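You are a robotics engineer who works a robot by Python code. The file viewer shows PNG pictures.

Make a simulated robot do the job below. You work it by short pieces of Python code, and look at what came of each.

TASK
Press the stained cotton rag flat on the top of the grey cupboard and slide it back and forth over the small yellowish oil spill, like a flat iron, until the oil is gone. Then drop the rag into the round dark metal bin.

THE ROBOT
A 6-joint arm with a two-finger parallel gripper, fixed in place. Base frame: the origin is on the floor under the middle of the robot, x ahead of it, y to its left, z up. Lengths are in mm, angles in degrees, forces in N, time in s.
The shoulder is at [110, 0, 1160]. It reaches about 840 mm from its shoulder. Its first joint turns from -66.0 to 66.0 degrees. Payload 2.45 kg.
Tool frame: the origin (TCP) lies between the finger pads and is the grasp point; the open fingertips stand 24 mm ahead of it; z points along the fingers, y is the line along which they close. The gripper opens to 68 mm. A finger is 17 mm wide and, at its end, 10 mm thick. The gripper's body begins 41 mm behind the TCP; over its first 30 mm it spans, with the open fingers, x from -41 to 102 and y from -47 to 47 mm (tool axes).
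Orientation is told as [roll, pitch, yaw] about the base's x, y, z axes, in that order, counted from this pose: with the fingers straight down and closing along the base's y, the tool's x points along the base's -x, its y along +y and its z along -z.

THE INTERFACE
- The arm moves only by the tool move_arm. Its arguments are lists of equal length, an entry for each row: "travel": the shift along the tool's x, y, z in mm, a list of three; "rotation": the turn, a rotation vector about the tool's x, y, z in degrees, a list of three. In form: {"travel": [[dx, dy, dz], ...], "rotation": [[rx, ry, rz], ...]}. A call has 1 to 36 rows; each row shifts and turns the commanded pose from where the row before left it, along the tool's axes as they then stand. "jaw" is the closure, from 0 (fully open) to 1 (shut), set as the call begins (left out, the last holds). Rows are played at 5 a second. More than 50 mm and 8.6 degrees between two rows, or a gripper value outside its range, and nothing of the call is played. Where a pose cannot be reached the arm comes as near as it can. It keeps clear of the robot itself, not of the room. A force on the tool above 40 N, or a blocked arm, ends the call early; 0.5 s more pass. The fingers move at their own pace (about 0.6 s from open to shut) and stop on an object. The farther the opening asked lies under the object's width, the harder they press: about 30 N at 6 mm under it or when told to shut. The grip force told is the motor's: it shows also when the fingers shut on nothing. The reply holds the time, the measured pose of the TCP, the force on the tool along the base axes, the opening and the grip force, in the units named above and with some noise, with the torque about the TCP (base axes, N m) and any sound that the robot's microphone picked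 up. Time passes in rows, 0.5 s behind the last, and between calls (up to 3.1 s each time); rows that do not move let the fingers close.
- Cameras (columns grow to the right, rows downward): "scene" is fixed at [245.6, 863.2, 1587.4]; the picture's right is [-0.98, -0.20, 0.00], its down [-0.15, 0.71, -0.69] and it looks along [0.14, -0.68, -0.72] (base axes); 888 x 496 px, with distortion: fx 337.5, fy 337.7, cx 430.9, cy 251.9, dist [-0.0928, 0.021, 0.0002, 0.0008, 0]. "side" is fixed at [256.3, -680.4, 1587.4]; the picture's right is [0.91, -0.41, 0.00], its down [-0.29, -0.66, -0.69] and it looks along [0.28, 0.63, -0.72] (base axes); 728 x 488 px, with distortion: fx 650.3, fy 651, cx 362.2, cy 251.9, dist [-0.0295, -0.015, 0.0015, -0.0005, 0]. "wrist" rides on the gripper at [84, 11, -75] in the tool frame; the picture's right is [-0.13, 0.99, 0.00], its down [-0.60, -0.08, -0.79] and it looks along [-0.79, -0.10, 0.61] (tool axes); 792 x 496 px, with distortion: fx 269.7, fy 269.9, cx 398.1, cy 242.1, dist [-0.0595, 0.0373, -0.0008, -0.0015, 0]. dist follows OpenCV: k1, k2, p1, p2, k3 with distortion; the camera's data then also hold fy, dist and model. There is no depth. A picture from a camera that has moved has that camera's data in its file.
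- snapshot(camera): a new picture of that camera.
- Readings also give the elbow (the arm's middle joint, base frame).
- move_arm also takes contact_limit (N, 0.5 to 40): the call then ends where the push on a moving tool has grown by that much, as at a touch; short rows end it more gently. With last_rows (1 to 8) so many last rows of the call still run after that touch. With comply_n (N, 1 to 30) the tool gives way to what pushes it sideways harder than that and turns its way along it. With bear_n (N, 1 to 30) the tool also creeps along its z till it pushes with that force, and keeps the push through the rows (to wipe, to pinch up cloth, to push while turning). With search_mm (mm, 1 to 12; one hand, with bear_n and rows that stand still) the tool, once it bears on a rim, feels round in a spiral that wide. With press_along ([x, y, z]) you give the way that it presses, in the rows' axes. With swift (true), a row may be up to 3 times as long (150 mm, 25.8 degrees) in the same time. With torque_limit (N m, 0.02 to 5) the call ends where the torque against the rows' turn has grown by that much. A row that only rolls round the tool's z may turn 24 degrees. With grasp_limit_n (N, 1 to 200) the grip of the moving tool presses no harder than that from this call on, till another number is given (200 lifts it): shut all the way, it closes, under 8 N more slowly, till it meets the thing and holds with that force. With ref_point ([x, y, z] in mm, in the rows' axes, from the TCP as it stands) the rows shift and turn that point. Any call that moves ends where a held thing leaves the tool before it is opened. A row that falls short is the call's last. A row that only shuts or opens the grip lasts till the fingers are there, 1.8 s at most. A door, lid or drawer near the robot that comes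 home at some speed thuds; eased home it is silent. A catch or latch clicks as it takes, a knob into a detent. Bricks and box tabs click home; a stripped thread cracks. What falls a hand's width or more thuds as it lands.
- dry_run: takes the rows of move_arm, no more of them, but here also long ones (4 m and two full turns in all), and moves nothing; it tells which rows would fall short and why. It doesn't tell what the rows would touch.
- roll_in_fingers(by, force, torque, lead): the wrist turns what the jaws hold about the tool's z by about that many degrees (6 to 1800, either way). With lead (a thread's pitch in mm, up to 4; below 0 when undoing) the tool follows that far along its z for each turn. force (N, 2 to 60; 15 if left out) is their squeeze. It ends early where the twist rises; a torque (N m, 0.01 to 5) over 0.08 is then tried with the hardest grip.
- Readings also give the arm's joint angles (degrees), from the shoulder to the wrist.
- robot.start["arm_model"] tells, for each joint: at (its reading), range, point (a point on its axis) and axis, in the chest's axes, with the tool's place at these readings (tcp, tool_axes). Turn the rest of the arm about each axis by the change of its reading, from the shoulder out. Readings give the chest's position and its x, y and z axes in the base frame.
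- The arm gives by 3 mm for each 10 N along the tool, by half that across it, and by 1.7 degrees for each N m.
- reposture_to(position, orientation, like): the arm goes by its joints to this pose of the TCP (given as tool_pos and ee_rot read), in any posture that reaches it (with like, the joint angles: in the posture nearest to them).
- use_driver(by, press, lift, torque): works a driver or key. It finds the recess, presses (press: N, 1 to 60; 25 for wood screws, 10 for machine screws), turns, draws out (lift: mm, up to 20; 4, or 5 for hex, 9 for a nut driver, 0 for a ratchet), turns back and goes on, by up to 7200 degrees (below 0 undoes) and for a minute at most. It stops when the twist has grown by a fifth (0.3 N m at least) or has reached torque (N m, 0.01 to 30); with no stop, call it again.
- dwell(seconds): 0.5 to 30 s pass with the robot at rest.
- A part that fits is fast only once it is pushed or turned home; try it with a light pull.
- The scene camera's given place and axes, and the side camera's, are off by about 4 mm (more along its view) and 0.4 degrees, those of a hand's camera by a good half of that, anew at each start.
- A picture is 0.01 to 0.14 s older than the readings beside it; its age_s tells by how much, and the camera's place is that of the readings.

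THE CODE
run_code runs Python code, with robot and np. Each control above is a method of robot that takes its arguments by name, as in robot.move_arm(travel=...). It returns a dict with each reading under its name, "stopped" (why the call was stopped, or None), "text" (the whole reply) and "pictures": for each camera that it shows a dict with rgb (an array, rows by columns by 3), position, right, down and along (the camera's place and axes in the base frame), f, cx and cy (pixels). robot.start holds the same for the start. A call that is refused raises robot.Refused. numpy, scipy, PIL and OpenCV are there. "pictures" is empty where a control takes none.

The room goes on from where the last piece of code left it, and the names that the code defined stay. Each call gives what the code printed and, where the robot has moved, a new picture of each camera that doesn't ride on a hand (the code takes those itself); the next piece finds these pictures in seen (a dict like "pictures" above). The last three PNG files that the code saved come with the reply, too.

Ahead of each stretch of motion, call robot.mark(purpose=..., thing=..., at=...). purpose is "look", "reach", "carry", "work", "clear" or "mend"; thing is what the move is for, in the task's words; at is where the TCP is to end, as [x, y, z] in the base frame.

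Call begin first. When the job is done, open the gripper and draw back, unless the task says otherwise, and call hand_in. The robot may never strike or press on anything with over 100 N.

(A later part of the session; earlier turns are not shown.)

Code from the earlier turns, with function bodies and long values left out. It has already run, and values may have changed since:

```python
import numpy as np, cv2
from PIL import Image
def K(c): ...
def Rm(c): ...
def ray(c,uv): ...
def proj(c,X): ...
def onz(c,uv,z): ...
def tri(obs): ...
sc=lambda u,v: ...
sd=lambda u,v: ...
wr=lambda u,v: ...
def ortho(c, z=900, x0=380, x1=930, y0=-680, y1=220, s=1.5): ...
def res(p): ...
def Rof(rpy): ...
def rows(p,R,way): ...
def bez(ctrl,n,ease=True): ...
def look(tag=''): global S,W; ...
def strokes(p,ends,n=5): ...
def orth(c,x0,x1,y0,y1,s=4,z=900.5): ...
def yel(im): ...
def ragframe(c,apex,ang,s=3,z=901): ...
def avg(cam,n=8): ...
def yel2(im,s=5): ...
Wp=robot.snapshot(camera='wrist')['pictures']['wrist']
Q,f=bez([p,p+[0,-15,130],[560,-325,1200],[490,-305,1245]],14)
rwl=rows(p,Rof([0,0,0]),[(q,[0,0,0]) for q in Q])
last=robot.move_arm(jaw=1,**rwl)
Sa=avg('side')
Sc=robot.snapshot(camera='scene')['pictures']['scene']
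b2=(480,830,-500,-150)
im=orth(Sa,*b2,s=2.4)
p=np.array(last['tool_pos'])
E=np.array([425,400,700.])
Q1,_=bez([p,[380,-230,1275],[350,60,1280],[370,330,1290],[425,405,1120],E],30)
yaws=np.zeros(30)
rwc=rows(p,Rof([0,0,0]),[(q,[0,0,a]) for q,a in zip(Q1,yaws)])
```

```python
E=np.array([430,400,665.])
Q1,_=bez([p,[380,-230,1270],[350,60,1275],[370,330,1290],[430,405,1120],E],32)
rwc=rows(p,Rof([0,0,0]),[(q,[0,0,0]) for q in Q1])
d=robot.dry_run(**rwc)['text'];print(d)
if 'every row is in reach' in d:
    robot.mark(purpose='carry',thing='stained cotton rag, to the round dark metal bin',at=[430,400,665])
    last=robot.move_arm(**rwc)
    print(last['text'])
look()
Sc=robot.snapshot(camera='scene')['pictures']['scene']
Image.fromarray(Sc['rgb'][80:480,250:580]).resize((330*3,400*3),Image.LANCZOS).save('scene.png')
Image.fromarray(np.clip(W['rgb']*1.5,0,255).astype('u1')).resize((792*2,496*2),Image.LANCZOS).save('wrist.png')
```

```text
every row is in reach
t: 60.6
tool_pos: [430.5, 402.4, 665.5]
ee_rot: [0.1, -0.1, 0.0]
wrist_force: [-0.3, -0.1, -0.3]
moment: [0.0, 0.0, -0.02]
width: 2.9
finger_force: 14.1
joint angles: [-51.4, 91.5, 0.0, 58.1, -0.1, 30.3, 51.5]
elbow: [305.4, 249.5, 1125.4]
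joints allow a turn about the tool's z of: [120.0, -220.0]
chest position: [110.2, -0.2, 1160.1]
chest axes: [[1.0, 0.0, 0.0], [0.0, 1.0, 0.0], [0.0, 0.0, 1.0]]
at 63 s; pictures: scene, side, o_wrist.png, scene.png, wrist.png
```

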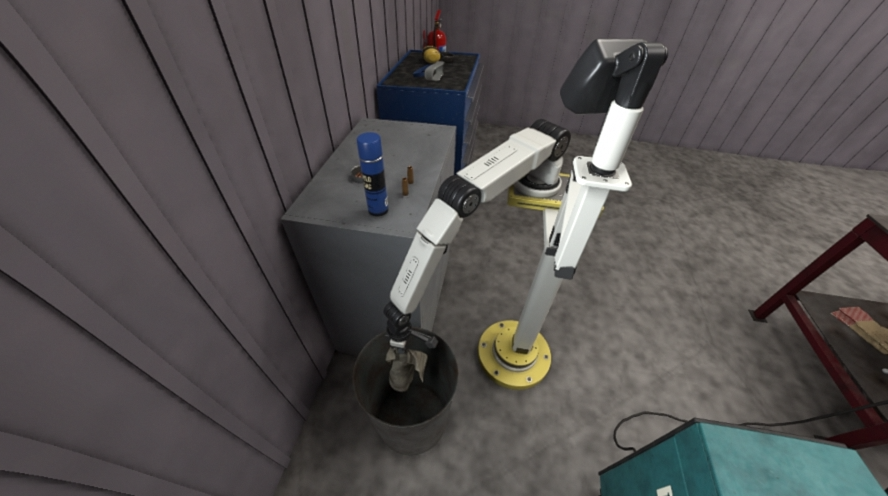

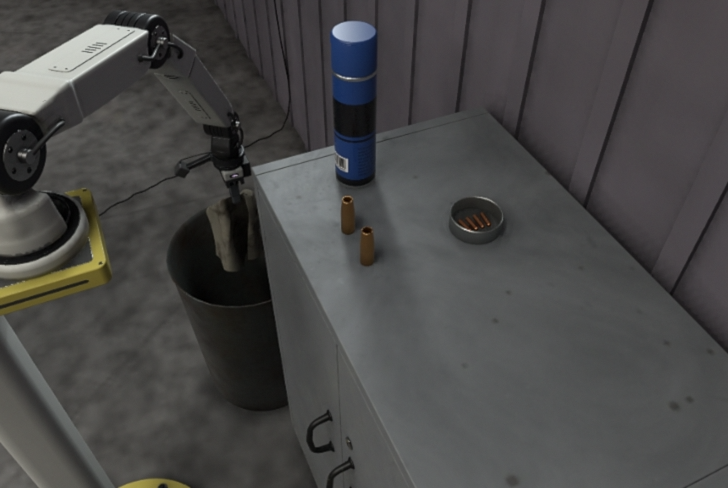

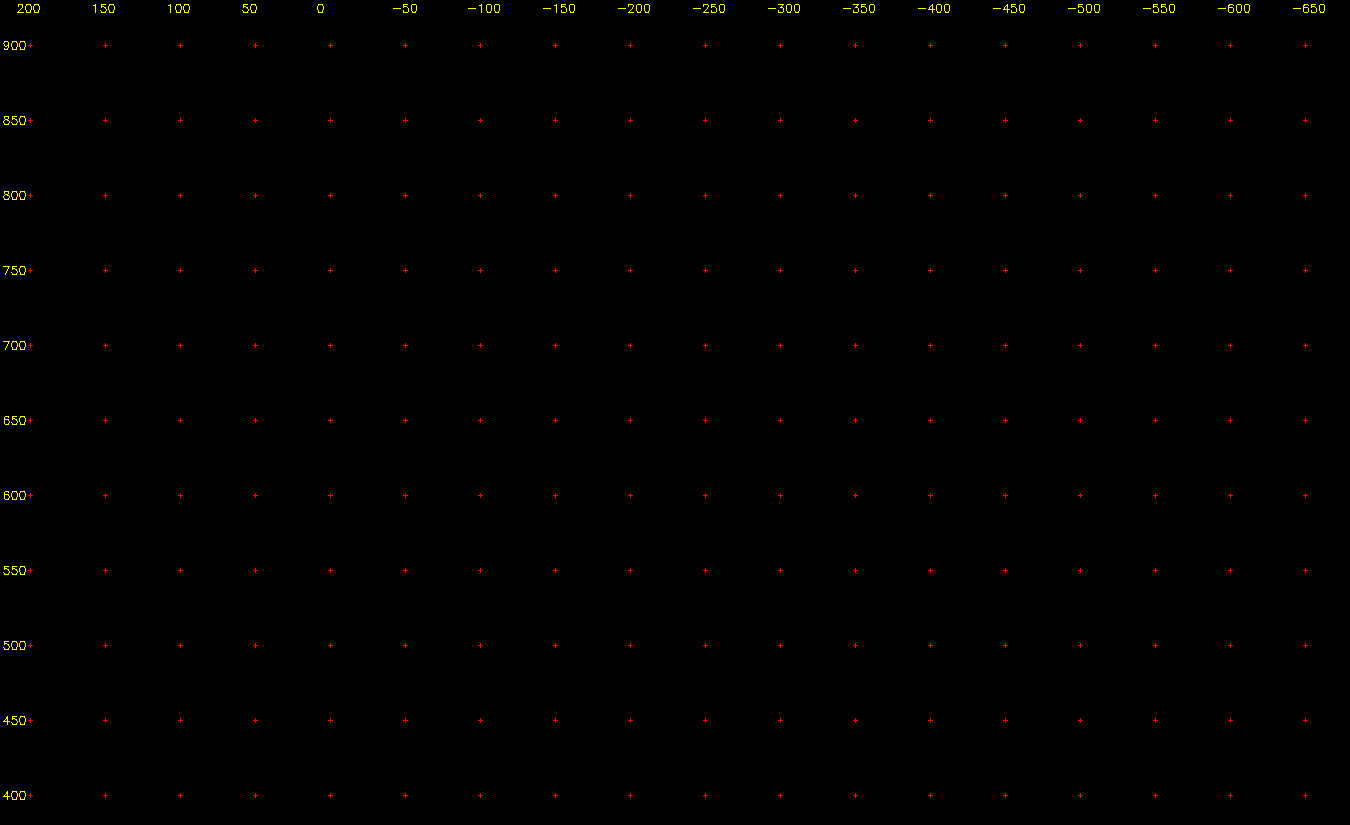

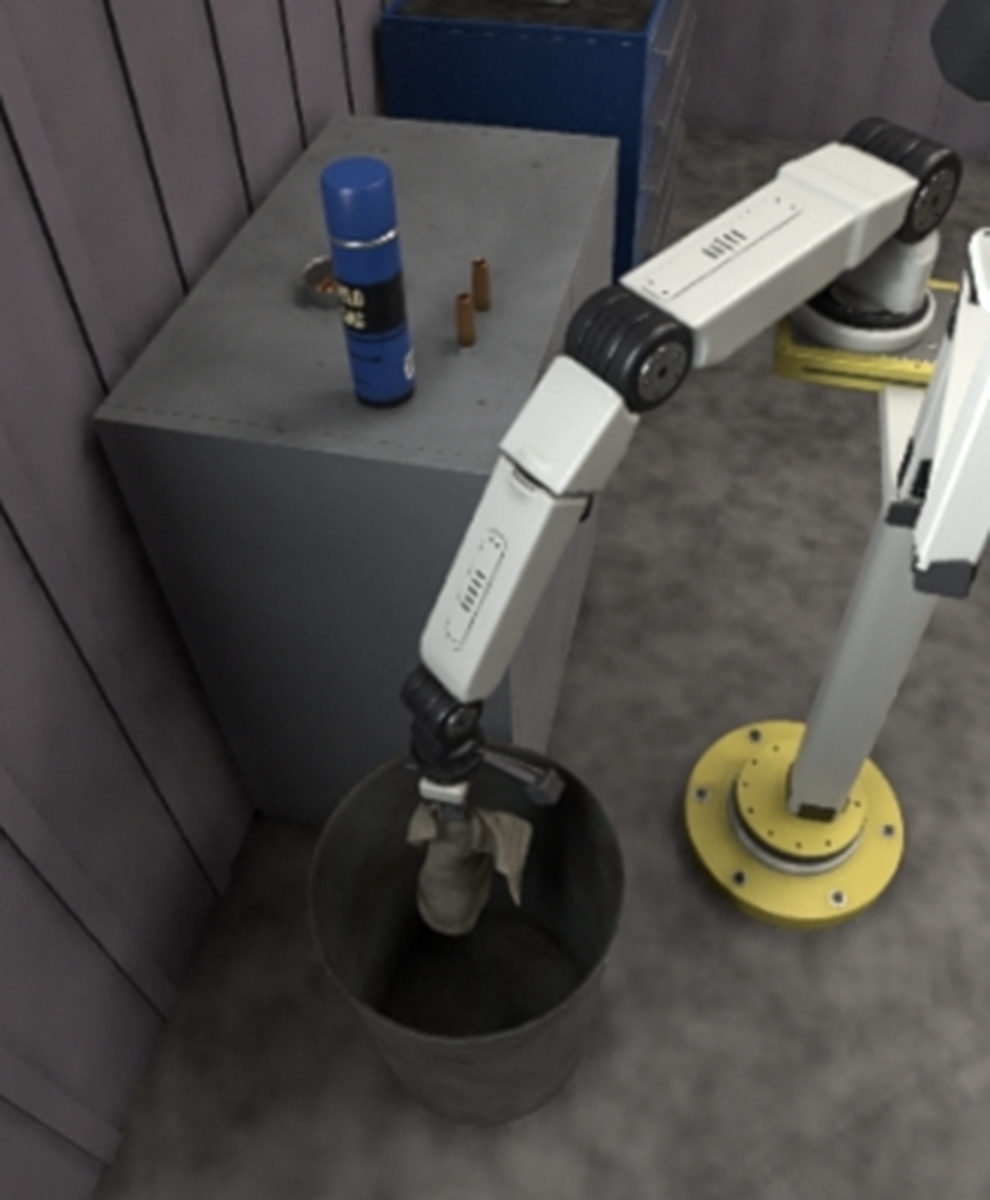

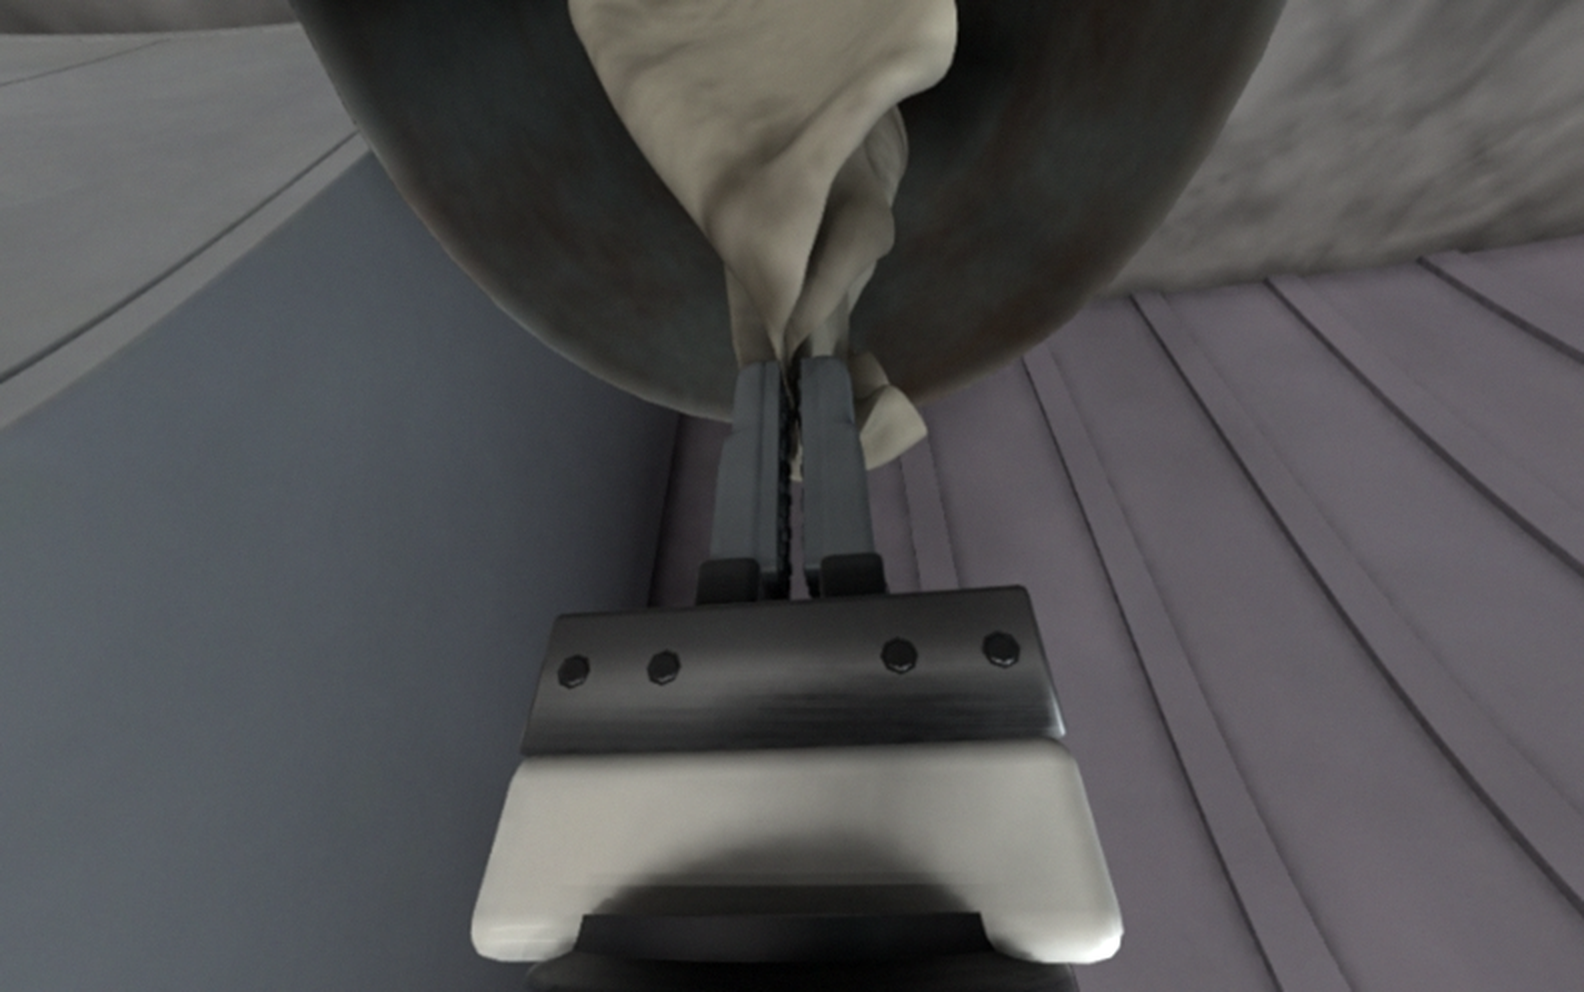

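```python
Sa=avg('side')
b2=(450,800,-420,-30)
im=orth(Sa,*b2,s=2.2)
Image.fromarray(np.hstack([np.clip((im-55)*3.5,0,255).astype('u1'),cv2.applyColorMap(np.clip((yel2(im,2)-.95)/0.12*255,0,255).astype('u1'),cv2.COLORMAP_JET)[...,::-1]])).save('cmp.png')
```

```text
at 66 s; pictures: cmp.png
```

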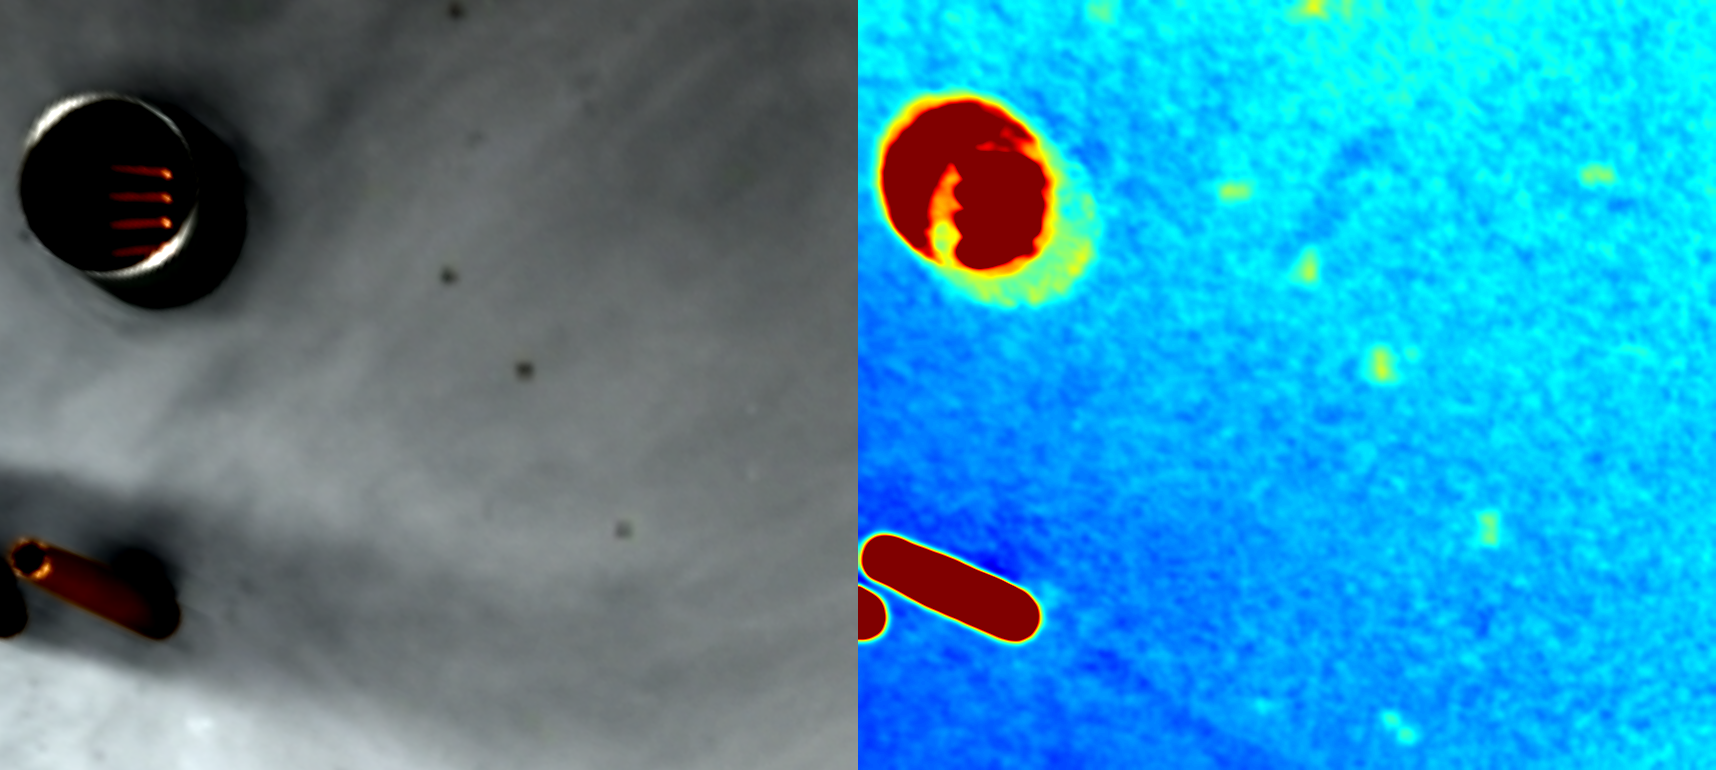

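```python
p=np.array(last['tool_pos'])
robot.mark(purpose='clear',thing='stained cotton rag, in the bin',at=[415,385,860])
Q,_=bez([p,p+[0,0,110],[415,385,860]],9)
way=[(p,[0,0,0])]*4+[(q,[0,0,0]) for q in Q]
last=robot.move_arm(jaw=0,**rows(p,Rof([0,0,0]),way))
print(last['text'])
W=robot.snapshot(camera='wrist')['pictures']['wrist']
Sc=robot.snapshot(camera='scene')['pictures']['scene']
Image.fromarray(np.clip(Sc['rgb'][80:480,250:580]*1.4,0,255).astype('u1')).resize((330*3,400*3),Image.LANCZOS).save('scene.png')
Image.fromarray(np.clip(W['rgb']*1.5,0,255).astype('u1')).save('wrist.png')
```

```text
t: 69.0
tool_pos: [417.6, 383.9, 861.5]
ee_rot: [0.1, -0.2, 0.0]
wrist_force: [0.3, 0.6, 0.4]
moment: [0.01, 0.02, -0.01]
width: 67.6
finger_force: 0.1
joint angles: [-51.4, 56.6, 0.0, 90.6, -0.1, 32.6, 51.6]
elbow: [283.8, 218.8, 1310.7]
joints allow a turn about the tool's z of: [120.0, -220.0]
chest position: [110.2, -0.2, 1160.1]
chest axes: [[1.0, 0.0, 0.0], [0.0, 1.0, 0.0], [0.0, 0.0, 1.0]]
at 69 s; pictures: scene, side, scene.png, wrist.png
```

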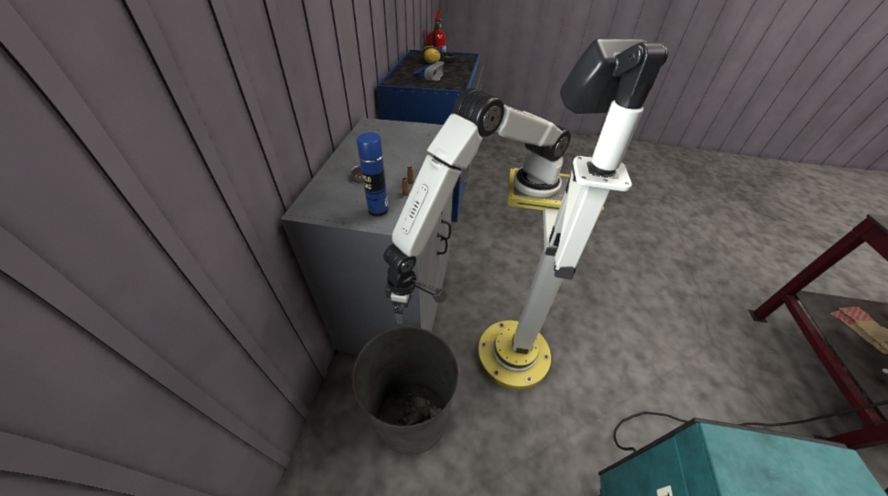

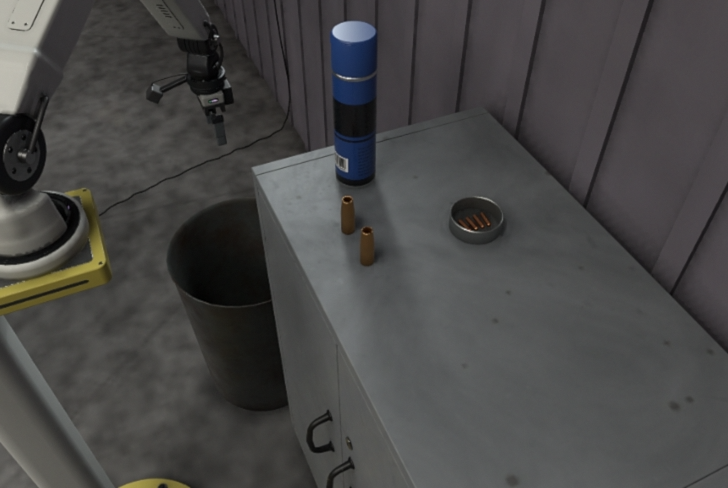

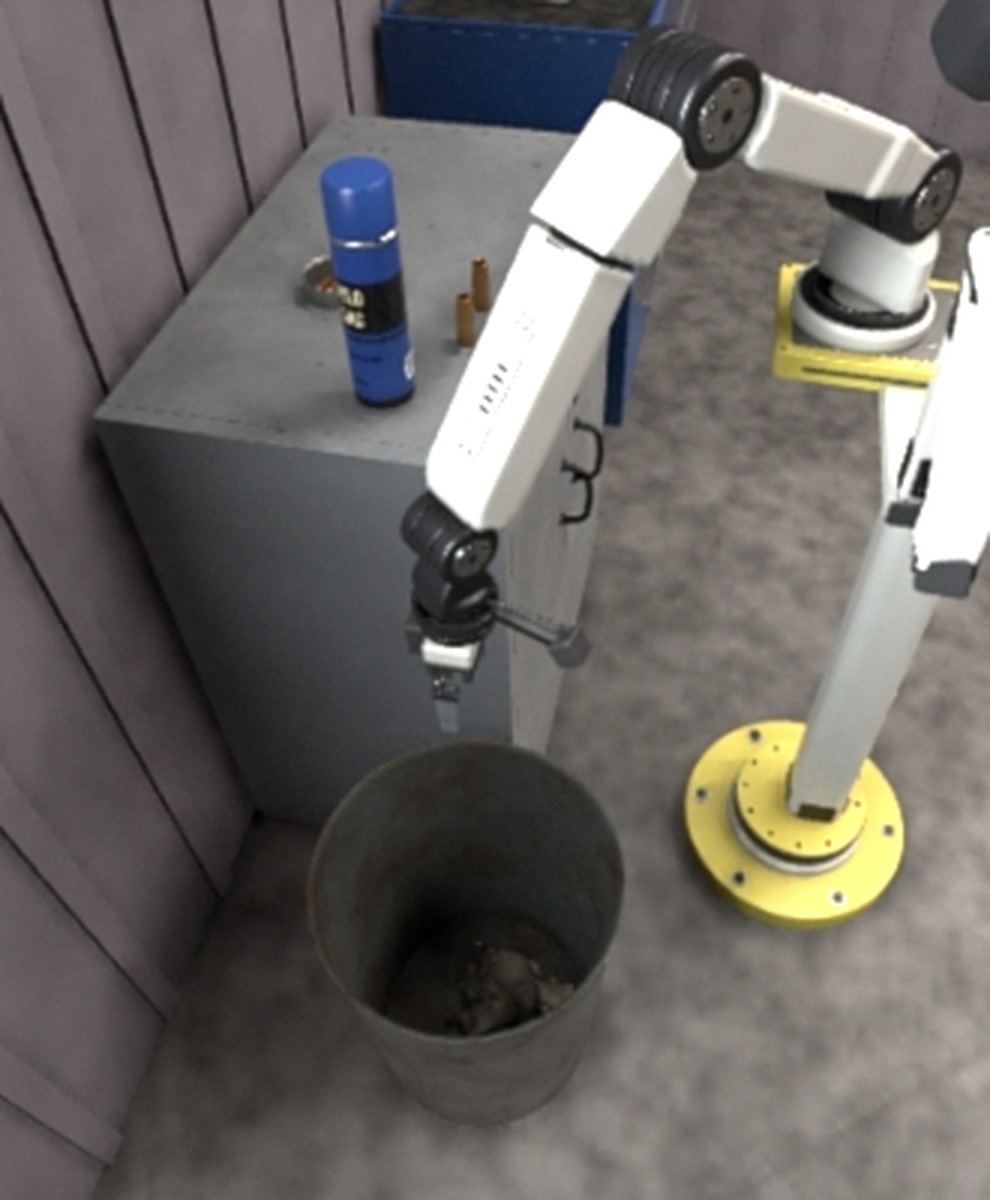

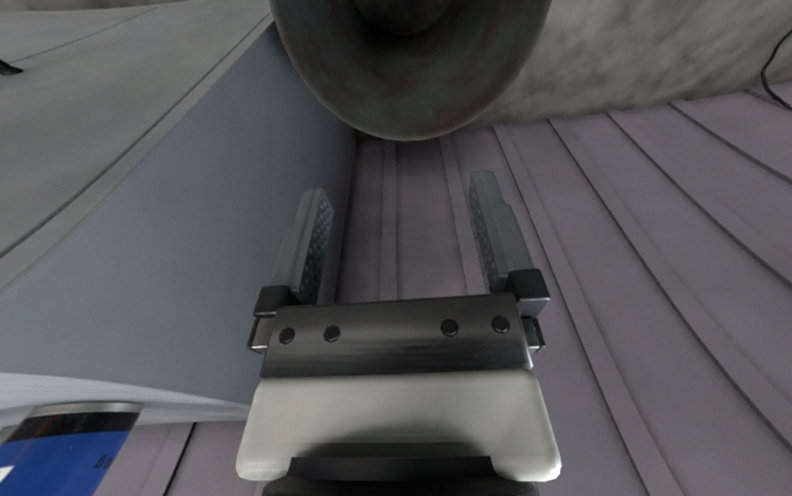

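Request:
hand_in()

```text
Handed in.
```

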